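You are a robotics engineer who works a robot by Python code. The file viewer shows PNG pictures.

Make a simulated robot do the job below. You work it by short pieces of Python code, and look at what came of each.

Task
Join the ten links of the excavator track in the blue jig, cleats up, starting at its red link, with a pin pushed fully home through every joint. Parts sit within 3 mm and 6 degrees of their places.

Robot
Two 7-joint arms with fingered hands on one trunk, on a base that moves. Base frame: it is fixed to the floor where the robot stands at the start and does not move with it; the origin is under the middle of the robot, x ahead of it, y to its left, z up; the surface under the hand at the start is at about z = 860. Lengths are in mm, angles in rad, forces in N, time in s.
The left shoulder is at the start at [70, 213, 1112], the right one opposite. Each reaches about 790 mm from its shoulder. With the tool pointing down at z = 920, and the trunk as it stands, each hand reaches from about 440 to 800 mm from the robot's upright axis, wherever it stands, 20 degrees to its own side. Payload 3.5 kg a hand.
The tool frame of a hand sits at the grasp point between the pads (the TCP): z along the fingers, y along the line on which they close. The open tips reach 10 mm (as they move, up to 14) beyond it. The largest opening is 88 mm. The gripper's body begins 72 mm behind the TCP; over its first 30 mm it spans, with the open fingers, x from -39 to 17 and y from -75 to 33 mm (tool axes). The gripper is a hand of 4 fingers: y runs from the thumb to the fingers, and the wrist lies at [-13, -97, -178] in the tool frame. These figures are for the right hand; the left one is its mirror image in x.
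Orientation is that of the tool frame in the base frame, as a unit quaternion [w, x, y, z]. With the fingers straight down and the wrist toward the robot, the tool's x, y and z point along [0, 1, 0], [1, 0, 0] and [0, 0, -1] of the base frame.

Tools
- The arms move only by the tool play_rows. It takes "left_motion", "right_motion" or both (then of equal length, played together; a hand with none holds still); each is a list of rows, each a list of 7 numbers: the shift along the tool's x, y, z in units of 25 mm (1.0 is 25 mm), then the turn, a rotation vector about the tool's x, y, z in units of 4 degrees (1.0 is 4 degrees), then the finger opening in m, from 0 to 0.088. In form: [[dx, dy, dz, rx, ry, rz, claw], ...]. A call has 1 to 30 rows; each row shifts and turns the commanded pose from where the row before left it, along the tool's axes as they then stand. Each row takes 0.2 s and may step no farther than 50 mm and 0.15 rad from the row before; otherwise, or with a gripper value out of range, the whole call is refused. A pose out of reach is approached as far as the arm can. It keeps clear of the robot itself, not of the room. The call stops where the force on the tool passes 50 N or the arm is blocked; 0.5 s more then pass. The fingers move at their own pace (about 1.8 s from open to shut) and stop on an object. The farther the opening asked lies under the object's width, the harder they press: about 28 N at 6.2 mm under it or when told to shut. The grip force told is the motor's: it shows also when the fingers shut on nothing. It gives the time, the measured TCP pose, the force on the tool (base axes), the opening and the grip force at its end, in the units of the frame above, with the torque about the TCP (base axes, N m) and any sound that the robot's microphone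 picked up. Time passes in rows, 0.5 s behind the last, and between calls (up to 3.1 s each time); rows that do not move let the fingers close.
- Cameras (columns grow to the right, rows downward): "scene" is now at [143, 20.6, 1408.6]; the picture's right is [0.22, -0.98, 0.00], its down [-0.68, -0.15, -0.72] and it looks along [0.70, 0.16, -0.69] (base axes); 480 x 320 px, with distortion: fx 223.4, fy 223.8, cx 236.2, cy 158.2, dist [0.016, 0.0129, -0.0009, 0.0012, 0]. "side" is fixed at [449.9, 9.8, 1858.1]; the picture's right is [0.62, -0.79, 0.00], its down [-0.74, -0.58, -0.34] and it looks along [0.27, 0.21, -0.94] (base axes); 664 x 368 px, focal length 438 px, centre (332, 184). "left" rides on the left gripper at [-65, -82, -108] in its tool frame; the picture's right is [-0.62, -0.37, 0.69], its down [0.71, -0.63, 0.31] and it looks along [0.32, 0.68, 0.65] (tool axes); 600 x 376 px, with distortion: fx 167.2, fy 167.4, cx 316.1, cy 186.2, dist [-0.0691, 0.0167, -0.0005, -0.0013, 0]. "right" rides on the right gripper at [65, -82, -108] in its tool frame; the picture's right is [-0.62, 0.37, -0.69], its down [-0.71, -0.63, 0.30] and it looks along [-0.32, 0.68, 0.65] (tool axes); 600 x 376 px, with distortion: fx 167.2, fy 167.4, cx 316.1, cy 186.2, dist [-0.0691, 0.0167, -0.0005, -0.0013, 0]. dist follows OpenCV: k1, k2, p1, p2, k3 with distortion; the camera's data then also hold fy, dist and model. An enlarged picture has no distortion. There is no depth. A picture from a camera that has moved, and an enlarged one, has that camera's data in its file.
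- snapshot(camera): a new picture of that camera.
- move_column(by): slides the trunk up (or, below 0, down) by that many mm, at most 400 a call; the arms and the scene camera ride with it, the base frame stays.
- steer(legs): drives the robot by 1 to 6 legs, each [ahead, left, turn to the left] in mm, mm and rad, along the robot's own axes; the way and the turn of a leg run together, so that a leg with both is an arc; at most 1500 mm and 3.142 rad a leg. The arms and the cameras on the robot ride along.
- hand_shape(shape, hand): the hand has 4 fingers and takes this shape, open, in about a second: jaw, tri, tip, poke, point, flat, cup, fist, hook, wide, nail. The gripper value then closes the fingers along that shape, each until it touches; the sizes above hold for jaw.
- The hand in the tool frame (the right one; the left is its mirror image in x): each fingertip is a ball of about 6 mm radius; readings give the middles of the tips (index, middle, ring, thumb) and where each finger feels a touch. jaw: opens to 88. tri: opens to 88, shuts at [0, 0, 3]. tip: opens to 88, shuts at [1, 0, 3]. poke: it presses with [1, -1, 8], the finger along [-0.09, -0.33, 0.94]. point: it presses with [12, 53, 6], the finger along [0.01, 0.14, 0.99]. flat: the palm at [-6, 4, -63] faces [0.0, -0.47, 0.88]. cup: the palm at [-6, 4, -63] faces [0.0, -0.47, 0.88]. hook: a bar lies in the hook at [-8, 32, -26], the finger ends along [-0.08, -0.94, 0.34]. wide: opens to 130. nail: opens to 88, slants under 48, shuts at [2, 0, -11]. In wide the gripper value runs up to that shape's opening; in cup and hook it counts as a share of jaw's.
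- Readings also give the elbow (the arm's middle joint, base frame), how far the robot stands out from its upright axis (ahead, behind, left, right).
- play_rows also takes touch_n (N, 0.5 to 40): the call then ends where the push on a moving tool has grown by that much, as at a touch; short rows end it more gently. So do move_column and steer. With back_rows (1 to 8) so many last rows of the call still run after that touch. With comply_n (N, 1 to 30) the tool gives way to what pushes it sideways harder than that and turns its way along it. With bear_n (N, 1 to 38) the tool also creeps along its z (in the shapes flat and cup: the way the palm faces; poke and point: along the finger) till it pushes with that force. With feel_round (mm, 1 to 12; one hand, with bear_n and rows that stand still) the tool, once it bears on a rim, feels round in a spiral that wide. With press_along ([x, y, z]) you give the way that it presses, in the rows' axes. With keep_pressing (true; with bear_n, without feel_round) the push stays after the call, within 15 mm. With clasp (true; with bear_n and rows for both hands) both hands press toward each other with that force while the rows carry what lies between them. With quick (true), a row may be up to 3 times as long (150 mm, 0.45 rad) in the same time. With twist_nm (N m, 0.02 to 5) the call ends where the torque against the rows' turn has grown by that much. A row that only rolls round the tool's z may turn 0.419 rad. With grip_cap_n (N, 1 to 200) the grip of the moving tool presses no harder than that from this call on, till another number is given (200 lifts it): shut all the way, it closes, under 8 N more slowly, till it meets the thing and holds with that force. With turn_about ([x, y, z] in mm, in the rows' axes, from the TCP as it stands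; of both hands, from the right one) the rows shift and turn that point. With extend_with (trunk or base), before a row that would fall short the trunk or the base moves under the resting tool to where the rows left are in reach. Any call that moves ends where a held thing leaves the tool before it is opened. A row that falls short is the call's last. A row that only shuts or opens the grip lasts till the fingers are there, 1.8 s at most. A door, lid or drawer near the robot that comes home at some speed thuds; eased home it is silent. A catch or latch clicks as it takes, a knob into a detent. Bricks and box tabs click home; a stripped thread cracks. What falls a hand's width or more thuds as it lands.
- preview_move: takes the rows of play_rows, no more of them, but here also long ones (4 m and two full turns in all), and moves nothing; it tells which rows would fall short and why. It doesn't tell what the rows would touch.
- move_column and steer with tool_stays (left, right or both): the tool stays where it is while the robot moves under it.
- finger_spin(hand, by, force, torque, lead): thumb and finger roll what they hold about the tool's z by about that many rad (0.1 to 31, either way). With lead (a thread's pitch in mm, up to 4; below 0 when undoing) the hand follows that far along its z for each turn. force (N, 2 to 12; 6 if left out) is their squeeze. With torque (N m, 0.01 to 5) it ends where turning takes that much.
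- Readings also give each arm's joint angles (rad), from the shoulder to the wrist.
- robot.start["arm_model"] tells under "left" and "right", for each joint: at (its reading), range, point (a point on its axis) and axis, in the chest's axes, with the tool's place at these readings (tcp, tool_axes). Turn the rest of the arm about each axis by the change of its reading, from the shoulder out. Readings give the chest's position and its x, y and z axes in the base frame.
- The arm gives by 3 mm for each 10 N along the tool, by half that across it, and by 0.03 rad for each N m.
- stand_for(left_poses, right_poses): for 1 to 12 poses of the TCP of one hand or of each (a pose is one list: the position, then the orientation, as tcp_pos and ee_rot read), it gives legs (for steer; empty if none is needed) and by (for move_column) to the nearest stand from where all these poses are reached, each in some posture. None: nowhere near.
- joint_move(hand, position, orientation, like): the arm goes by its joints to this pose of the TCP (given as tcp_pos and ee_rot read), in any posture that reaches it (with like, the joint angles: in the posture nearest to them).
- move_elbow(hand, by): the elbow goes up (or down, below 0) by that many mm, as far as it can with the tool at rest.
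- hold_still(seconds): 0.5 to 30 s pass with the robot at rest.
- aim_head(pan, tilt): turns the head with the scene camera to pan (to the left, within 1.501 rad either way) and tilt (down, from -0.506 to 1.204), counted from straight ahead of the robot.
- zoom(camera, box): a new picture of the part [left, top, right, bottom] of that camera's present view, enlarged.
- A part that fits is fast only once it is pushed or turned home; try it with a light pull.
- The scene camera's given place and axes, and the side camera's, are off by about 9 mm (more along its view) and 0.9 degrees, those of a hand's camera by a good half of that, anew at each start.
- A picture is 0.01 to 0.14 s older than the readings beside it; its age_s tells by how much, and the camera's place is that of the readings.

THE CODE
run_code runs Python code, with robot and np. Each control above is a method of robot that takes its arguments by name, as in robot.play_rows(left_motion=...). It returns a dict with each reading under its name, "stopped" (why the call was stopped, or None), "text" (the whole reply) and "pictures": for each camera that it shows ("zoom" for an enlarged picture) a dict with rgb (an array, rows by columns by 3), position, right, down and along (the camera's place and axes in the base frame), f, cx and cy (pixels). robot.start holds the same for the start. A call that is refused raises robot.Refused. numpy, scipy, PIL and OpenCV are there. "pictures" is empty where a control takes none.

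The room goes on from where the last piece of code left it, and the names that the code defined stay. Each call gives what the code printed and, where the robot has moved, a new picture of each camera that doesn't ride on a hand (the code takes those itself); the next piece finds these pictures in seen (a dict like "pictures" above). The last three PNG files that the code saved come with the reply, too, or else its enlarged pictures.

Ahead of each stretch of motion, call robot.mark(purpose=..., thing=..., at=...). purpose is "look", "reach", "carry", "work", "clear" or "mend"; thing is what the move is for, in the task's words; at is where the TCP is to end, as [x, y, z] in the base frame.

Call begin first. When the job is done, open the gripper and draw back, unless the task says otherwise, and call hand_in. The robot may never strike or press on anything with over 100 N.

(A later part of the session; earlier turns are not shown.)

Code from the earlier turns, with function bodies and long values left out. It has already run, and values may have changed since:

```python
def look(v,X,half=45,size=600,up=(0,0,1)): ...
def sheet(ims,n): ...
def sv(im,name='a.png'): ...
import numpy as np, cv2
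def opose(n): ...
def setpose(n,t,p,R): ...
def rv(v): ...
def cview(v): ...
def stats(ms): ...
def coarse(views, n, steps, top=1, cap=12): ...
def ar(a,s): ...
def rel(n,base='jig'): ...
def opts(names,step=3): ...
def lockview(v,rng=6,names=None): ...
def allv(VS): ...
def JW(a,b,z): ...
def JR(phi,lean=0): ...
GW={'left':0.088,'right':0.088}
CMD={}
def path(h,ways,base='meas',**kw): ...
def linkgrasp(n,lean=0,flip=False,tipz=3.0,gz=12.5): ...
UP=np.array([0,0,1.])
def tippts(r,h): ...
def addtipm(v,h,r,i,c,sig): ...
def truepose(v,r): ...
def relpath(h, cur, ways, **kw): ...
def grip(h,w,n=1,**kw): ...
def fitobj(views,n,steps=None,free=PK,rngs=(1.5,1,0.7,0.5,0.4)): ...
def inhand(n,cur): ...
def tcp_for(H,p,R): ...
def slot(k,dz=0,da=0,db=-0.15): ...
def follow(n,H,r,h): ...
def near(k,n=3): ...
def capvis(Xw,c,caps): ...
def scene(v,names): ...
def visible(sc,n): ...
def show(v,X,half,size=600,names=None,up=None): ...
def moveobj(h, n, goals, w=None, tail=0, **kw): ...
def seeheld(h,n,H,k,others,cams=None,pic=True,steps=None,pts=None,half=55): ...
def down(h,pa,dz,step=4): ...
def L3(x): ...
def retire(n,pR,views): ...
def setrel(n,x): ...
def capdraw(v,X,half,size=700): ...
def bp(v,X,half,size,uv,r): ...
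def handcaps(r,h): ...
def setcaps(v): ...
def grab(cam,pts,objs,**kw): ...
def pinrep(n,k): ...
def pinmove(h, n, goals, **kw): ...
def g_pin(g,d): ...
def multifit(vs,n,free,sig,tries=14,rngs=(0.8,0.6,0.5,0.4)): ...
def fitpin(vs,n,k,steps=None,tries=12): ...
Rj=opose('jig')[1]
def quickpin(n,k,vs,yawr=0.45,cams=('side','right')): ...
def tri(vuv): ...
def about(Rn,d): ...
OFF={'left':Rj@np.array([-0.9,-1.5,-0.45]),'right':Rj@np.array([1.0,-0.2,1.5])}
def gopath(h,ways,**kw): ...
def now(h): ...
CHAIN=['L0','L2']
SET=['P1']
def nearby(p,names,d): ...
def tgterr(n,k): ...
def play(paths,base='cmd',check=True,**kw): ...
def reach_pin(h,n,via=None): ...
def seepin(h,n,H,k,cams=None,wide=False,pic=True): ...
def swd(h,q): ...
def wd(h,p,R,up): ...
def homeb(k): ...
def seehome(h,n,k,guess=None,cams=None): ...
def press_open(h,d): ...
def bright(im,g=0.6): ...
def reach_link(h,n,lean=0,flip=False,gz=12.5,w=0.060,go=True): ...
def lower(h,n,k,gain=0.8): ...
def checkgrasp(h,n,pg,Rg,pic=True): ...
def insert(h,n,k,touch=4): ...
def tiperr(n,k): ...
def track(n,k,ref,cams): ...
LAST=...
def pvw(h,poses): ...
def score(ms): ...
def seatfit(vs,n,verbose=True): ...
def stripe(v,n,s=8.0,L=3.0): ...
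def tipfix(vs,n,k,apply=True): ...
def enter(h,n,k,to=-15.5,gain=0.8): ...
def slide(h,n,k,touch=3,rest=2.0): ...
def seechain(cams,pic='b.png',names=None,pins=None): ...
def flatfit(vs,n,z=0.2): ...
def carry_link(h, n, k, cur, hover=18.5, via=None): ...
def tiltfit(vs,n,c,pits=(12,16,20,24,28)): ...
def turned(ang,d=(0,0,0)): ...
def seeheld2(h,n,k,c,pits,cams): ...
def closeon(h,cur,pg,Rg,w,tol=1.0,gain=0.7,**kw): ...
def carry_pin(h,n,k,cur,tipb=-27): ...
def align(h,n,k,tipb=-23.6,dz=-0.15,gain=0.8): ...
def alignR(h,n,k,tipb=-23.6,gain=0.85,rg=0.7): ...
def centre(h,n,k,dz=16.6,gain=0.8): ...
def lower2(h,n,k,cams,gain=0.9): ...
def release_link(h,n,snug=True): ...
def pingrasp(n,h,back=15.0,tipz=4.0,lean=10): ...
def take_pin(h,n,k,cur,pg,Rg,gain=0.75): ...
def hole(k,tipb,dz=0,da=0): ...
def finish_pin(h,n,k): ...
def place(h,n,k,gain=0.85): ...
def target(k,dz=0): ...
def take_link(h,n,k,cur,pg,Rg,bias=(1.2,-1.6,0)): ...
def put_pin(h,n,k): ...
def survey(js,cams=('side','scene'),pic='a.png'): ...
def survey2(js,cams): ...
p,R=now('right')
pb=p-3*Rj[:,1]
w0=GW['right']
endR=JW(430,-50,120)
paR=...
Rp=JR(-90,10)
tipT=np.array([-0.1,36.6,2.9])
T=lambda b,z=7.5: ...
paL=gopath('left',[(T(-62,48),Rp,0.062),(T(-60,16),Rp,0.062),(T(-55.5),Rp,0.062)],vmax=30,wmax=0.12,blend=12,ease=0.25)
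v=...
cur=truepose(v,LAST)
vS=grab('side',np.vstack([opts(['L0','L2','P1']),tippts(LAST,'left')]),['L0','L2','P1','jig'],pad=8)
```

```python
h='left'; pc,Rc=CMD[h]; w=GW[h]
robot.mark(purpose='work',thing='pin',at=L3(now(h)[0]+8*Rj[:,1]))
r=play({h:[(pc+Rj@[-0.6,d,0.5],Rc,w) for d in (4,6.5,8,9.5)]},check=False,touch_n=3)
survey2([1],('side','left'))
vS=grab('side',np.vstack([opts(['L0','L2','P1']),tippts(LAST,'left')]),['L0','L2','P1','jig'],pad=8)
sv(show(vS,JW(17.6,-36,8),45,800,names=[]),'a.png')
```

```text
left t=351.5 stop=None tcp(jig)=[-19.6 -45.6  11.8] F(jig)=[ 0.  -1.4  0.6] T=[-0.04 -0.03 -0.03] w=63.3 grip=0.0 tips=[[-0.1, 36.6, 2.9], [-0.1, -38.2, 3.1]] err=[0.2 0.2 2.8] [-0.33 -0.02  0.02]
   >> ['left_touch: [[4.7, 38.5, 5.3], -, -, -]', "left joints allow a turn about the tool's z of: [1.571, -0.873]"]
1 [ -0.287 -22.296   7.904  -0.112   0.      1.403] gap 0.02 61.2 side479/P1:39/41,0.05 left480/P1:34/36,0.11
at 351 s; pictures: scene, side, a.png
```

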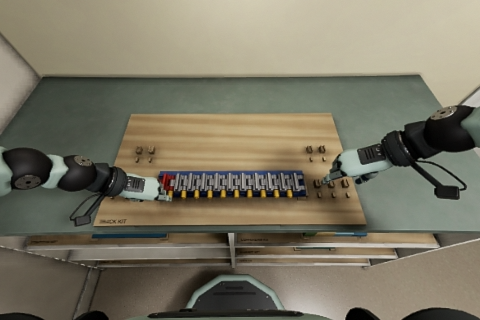

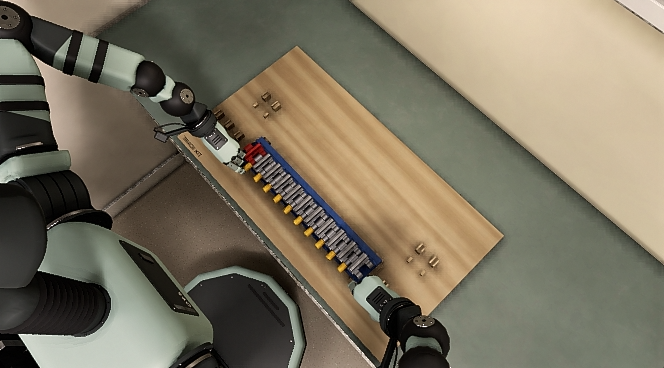

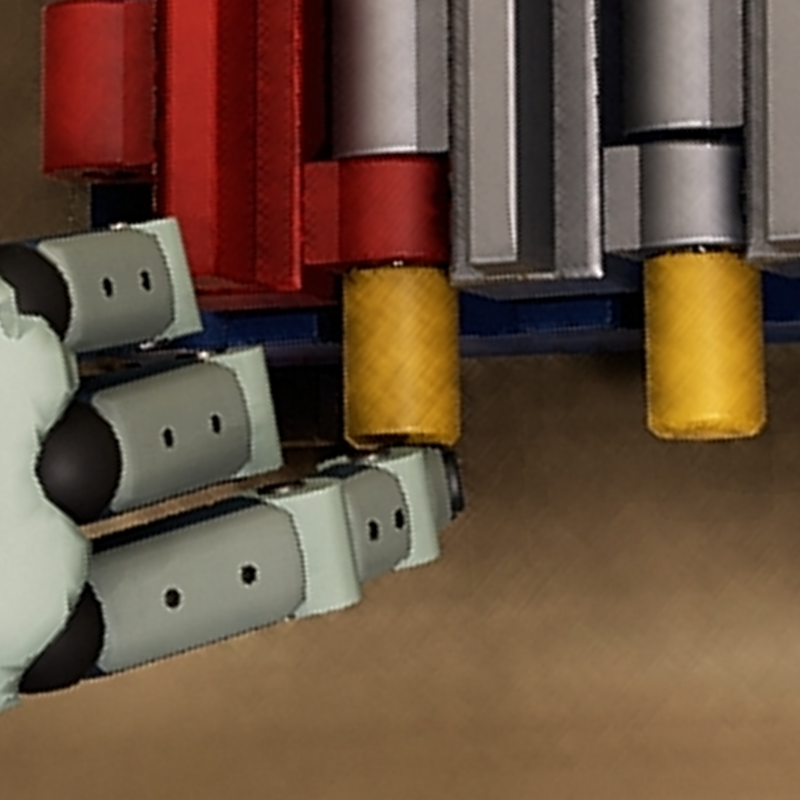

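```python
p,R=now(h); endL=JW(-70,-60,120)
robot.mark(purpose='clear',thing='pin',at=L3(endL))
pa=gopath(h,[(p-14*Rj[:,1],R,0.062),(p-20*Rj[:,1]+40*UP,R,0.062),(endL,JR(-90,5),0.062)],vmax=30,wmax=0.12,blend=10,ease=0.3)
print([np.round(Rj.T@(p_+OFF['left']+R_@tipT-JW(0,0,0))).astype(int).tolist() for p_,R_,w_ in pa])
r=play({h:pa})
for j in range(1,11):
    ls=CHAIN[max(0,j-2):j+2]; ps=SET[max(0,j-2):j+1]; n_=SET[j-1]
    vs=[grab(c,np.vstack([opts(CHAIN[j-1:j+1]+[n_]),near(j,4)]),ls+ps+['jig'],pad=5) for c in ('side','scene')]
    for v in vs: lockview(v,3,names=['jig'])
    for x in CHAIN[j-1:j+1]:
        if x!='L0': fitobj(vs,x,[ar(1,0.5),ar(1,0.5),[0],[0],[0],[0]],free=['x','y','yaw'],rngs=(0.8,0.6,0.5,0.4))
    out=[]
    for b0,z0 in ((0,-0.6),(-1,-0.6),(0.5,-0.2)):
        setpose(n_,'pin',hole(j,homeb(j)+42.6+b0,dz=z0)[0],rv(Rj[:,0]*0.022)@Rj); fitobj(vs,n_,free=['x','y','z'],rngs=(1,0.8,0.6,0.5)); ms=fitobj(vs,n_,free=['x','y','z','yaw','roll'],rngs=(0.5,0.4)); out.append((score(ms),opose(n_)))
    setpose(n_,'pin',*max(out,key=lambda x:x[0])[1]); x=rel(n_)-[36*j-18,0,0,0,0,0]
    print(j,'link',np.round(rel(CHAIN[j])-[36*j,0,0,0,0,0],1),'pin',np.round(x,1),'gap %.2f'%(homeb(j)-x[1]))
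ims=[]
for c in ('side','scene'):
    v=grab(c,np.vstack([opts(CHAIN+SET),opts(['jig'])]),['jig'],pad=10)
    q=look(cview(v),JW(182,0,10),230,(1800,520),up=tuple(Rj[:,1]) if c=='side' else (0,0,1)); ims.append(q['rgb'])
from PIL import Image
Image.fromarray(np.vstack(ims)).save('final.png')
```

```text
[[17, -53, 8], [17, -62, 21], [15, -66, 49], [-1, -64, 72], [-17, -62, 95], [-29, -60, 112], [-33, -60, 117]]
left t=353.3 stop=None tcp(jig)=[-70.6 -58.9 119.9] F(jig)=[-1.1  0.   0. ] T=[-0.    0.01  0.  ] w=63.3 grip=0.1 tips=[[-0.1, 36.6, 2.9], [-0.1, -38.2, 3.1]] err=[-0.3  0.6  1.7] [-0.06  0.05  0.16]
   >> ["left joints allow a turn about the tool's z of: [1.571, -0.698]"]
1 link [ 0.1 -0.3  0.2  0.7  0.   0. ] pin [ -0.7 -21.9   6.7  -0.4   0.    1.3] gap -0.33
2 link [-0.6  0.3  0.2  0.4  0.   0. ] pin [ -0.5 -22.    5.9   1.1   0.    2.1] gap -0.06
3 link [-0.6  0.2  0.2  0.1  0.   0. ] pin [ -1.2 -21.4   5.9   0.3   0.    2. ] gap -0.07
4 link [-1.   0.6  0.2  0.1  0.   0. ] pin [ -1.2 -21.8   5.7   0.1   0.    2. ] gap 0.07
5 link [-1.   0.7  0.2  0.   0.   0. ] pin [ -1.5 -21.4   5.8  -0.3   0.    2. ] gap 0.06
6 link [-1.   0.7  0.2  0.1  0.   0. ] pin [ -1.2 -21.3   6.3  -0.2   0.    2.5] gap 0.00
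7 link [-0.4  0.8  0.2 -0.1  0.   0. ] pin [ -0.9 -21.3   8.2  -0.7   0.    1.4] gap 0.10
8 link [-0.7  0.8  0.2  0.1  0.   0. ] pin [ -0.2 -21.4   8.7   0.    0.    2.1] gap 0.30
9 link [-0.7  0.6  0.2  0.2  0.   0. ] pin [ -0.6 -21.5   8.7  -0.4   0.    2.8] gap 0.26
10 link [-0.7 -0.2 -0.  -0.   0.3 -0.2] pin [ -0.7 -21.6   8.2  -0.6   0.    1.8] gap 0.15
at 353 s; pictures: scene, side, final.png
```

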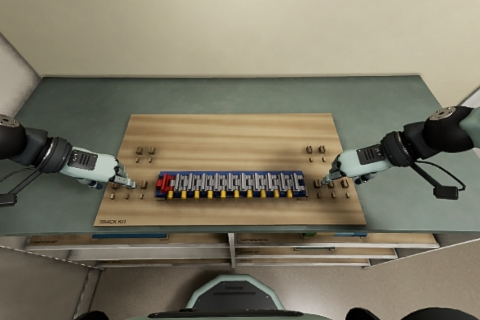

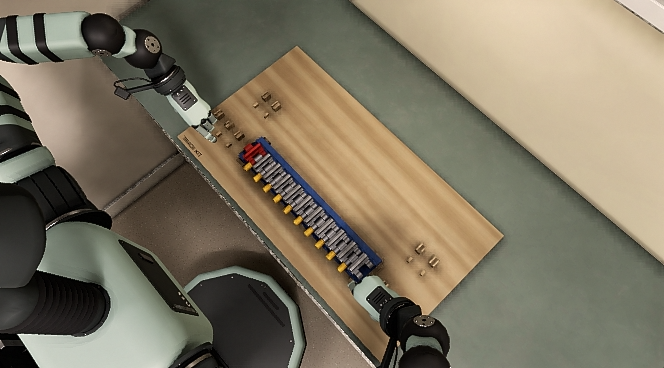

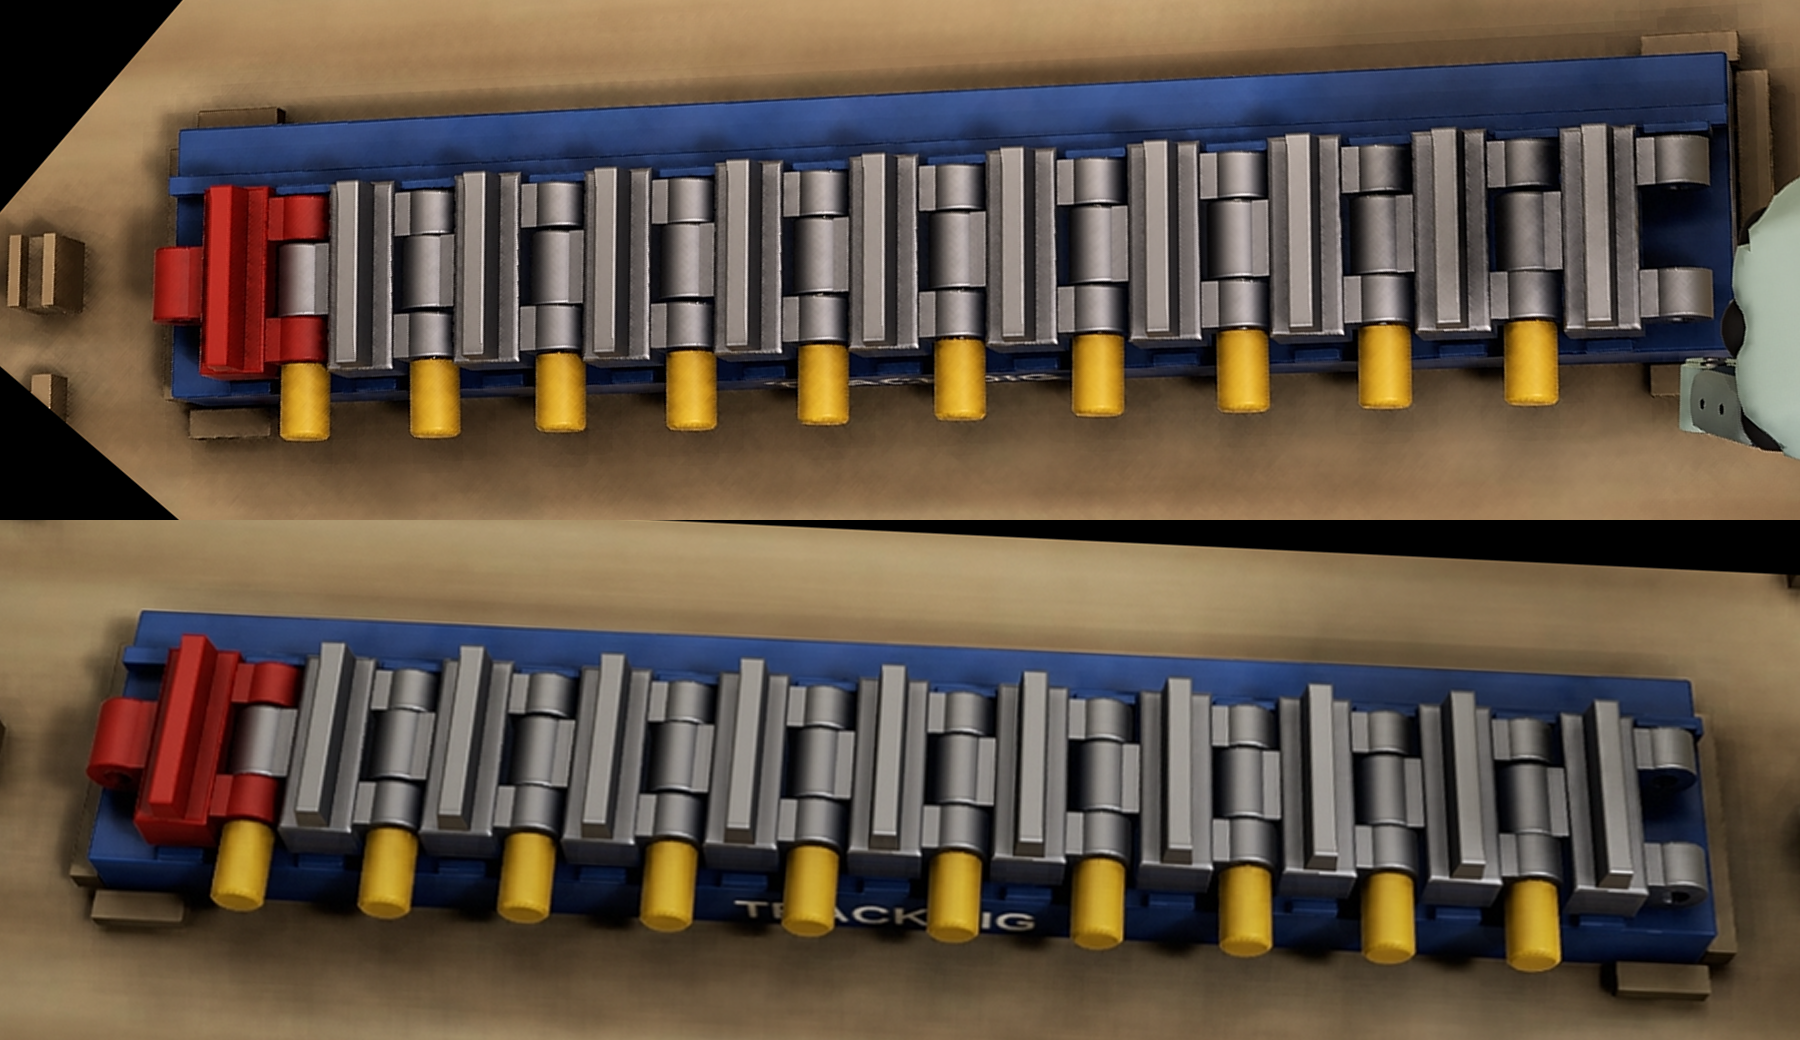

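Request:
hand_in()

```text
Handed in.
```

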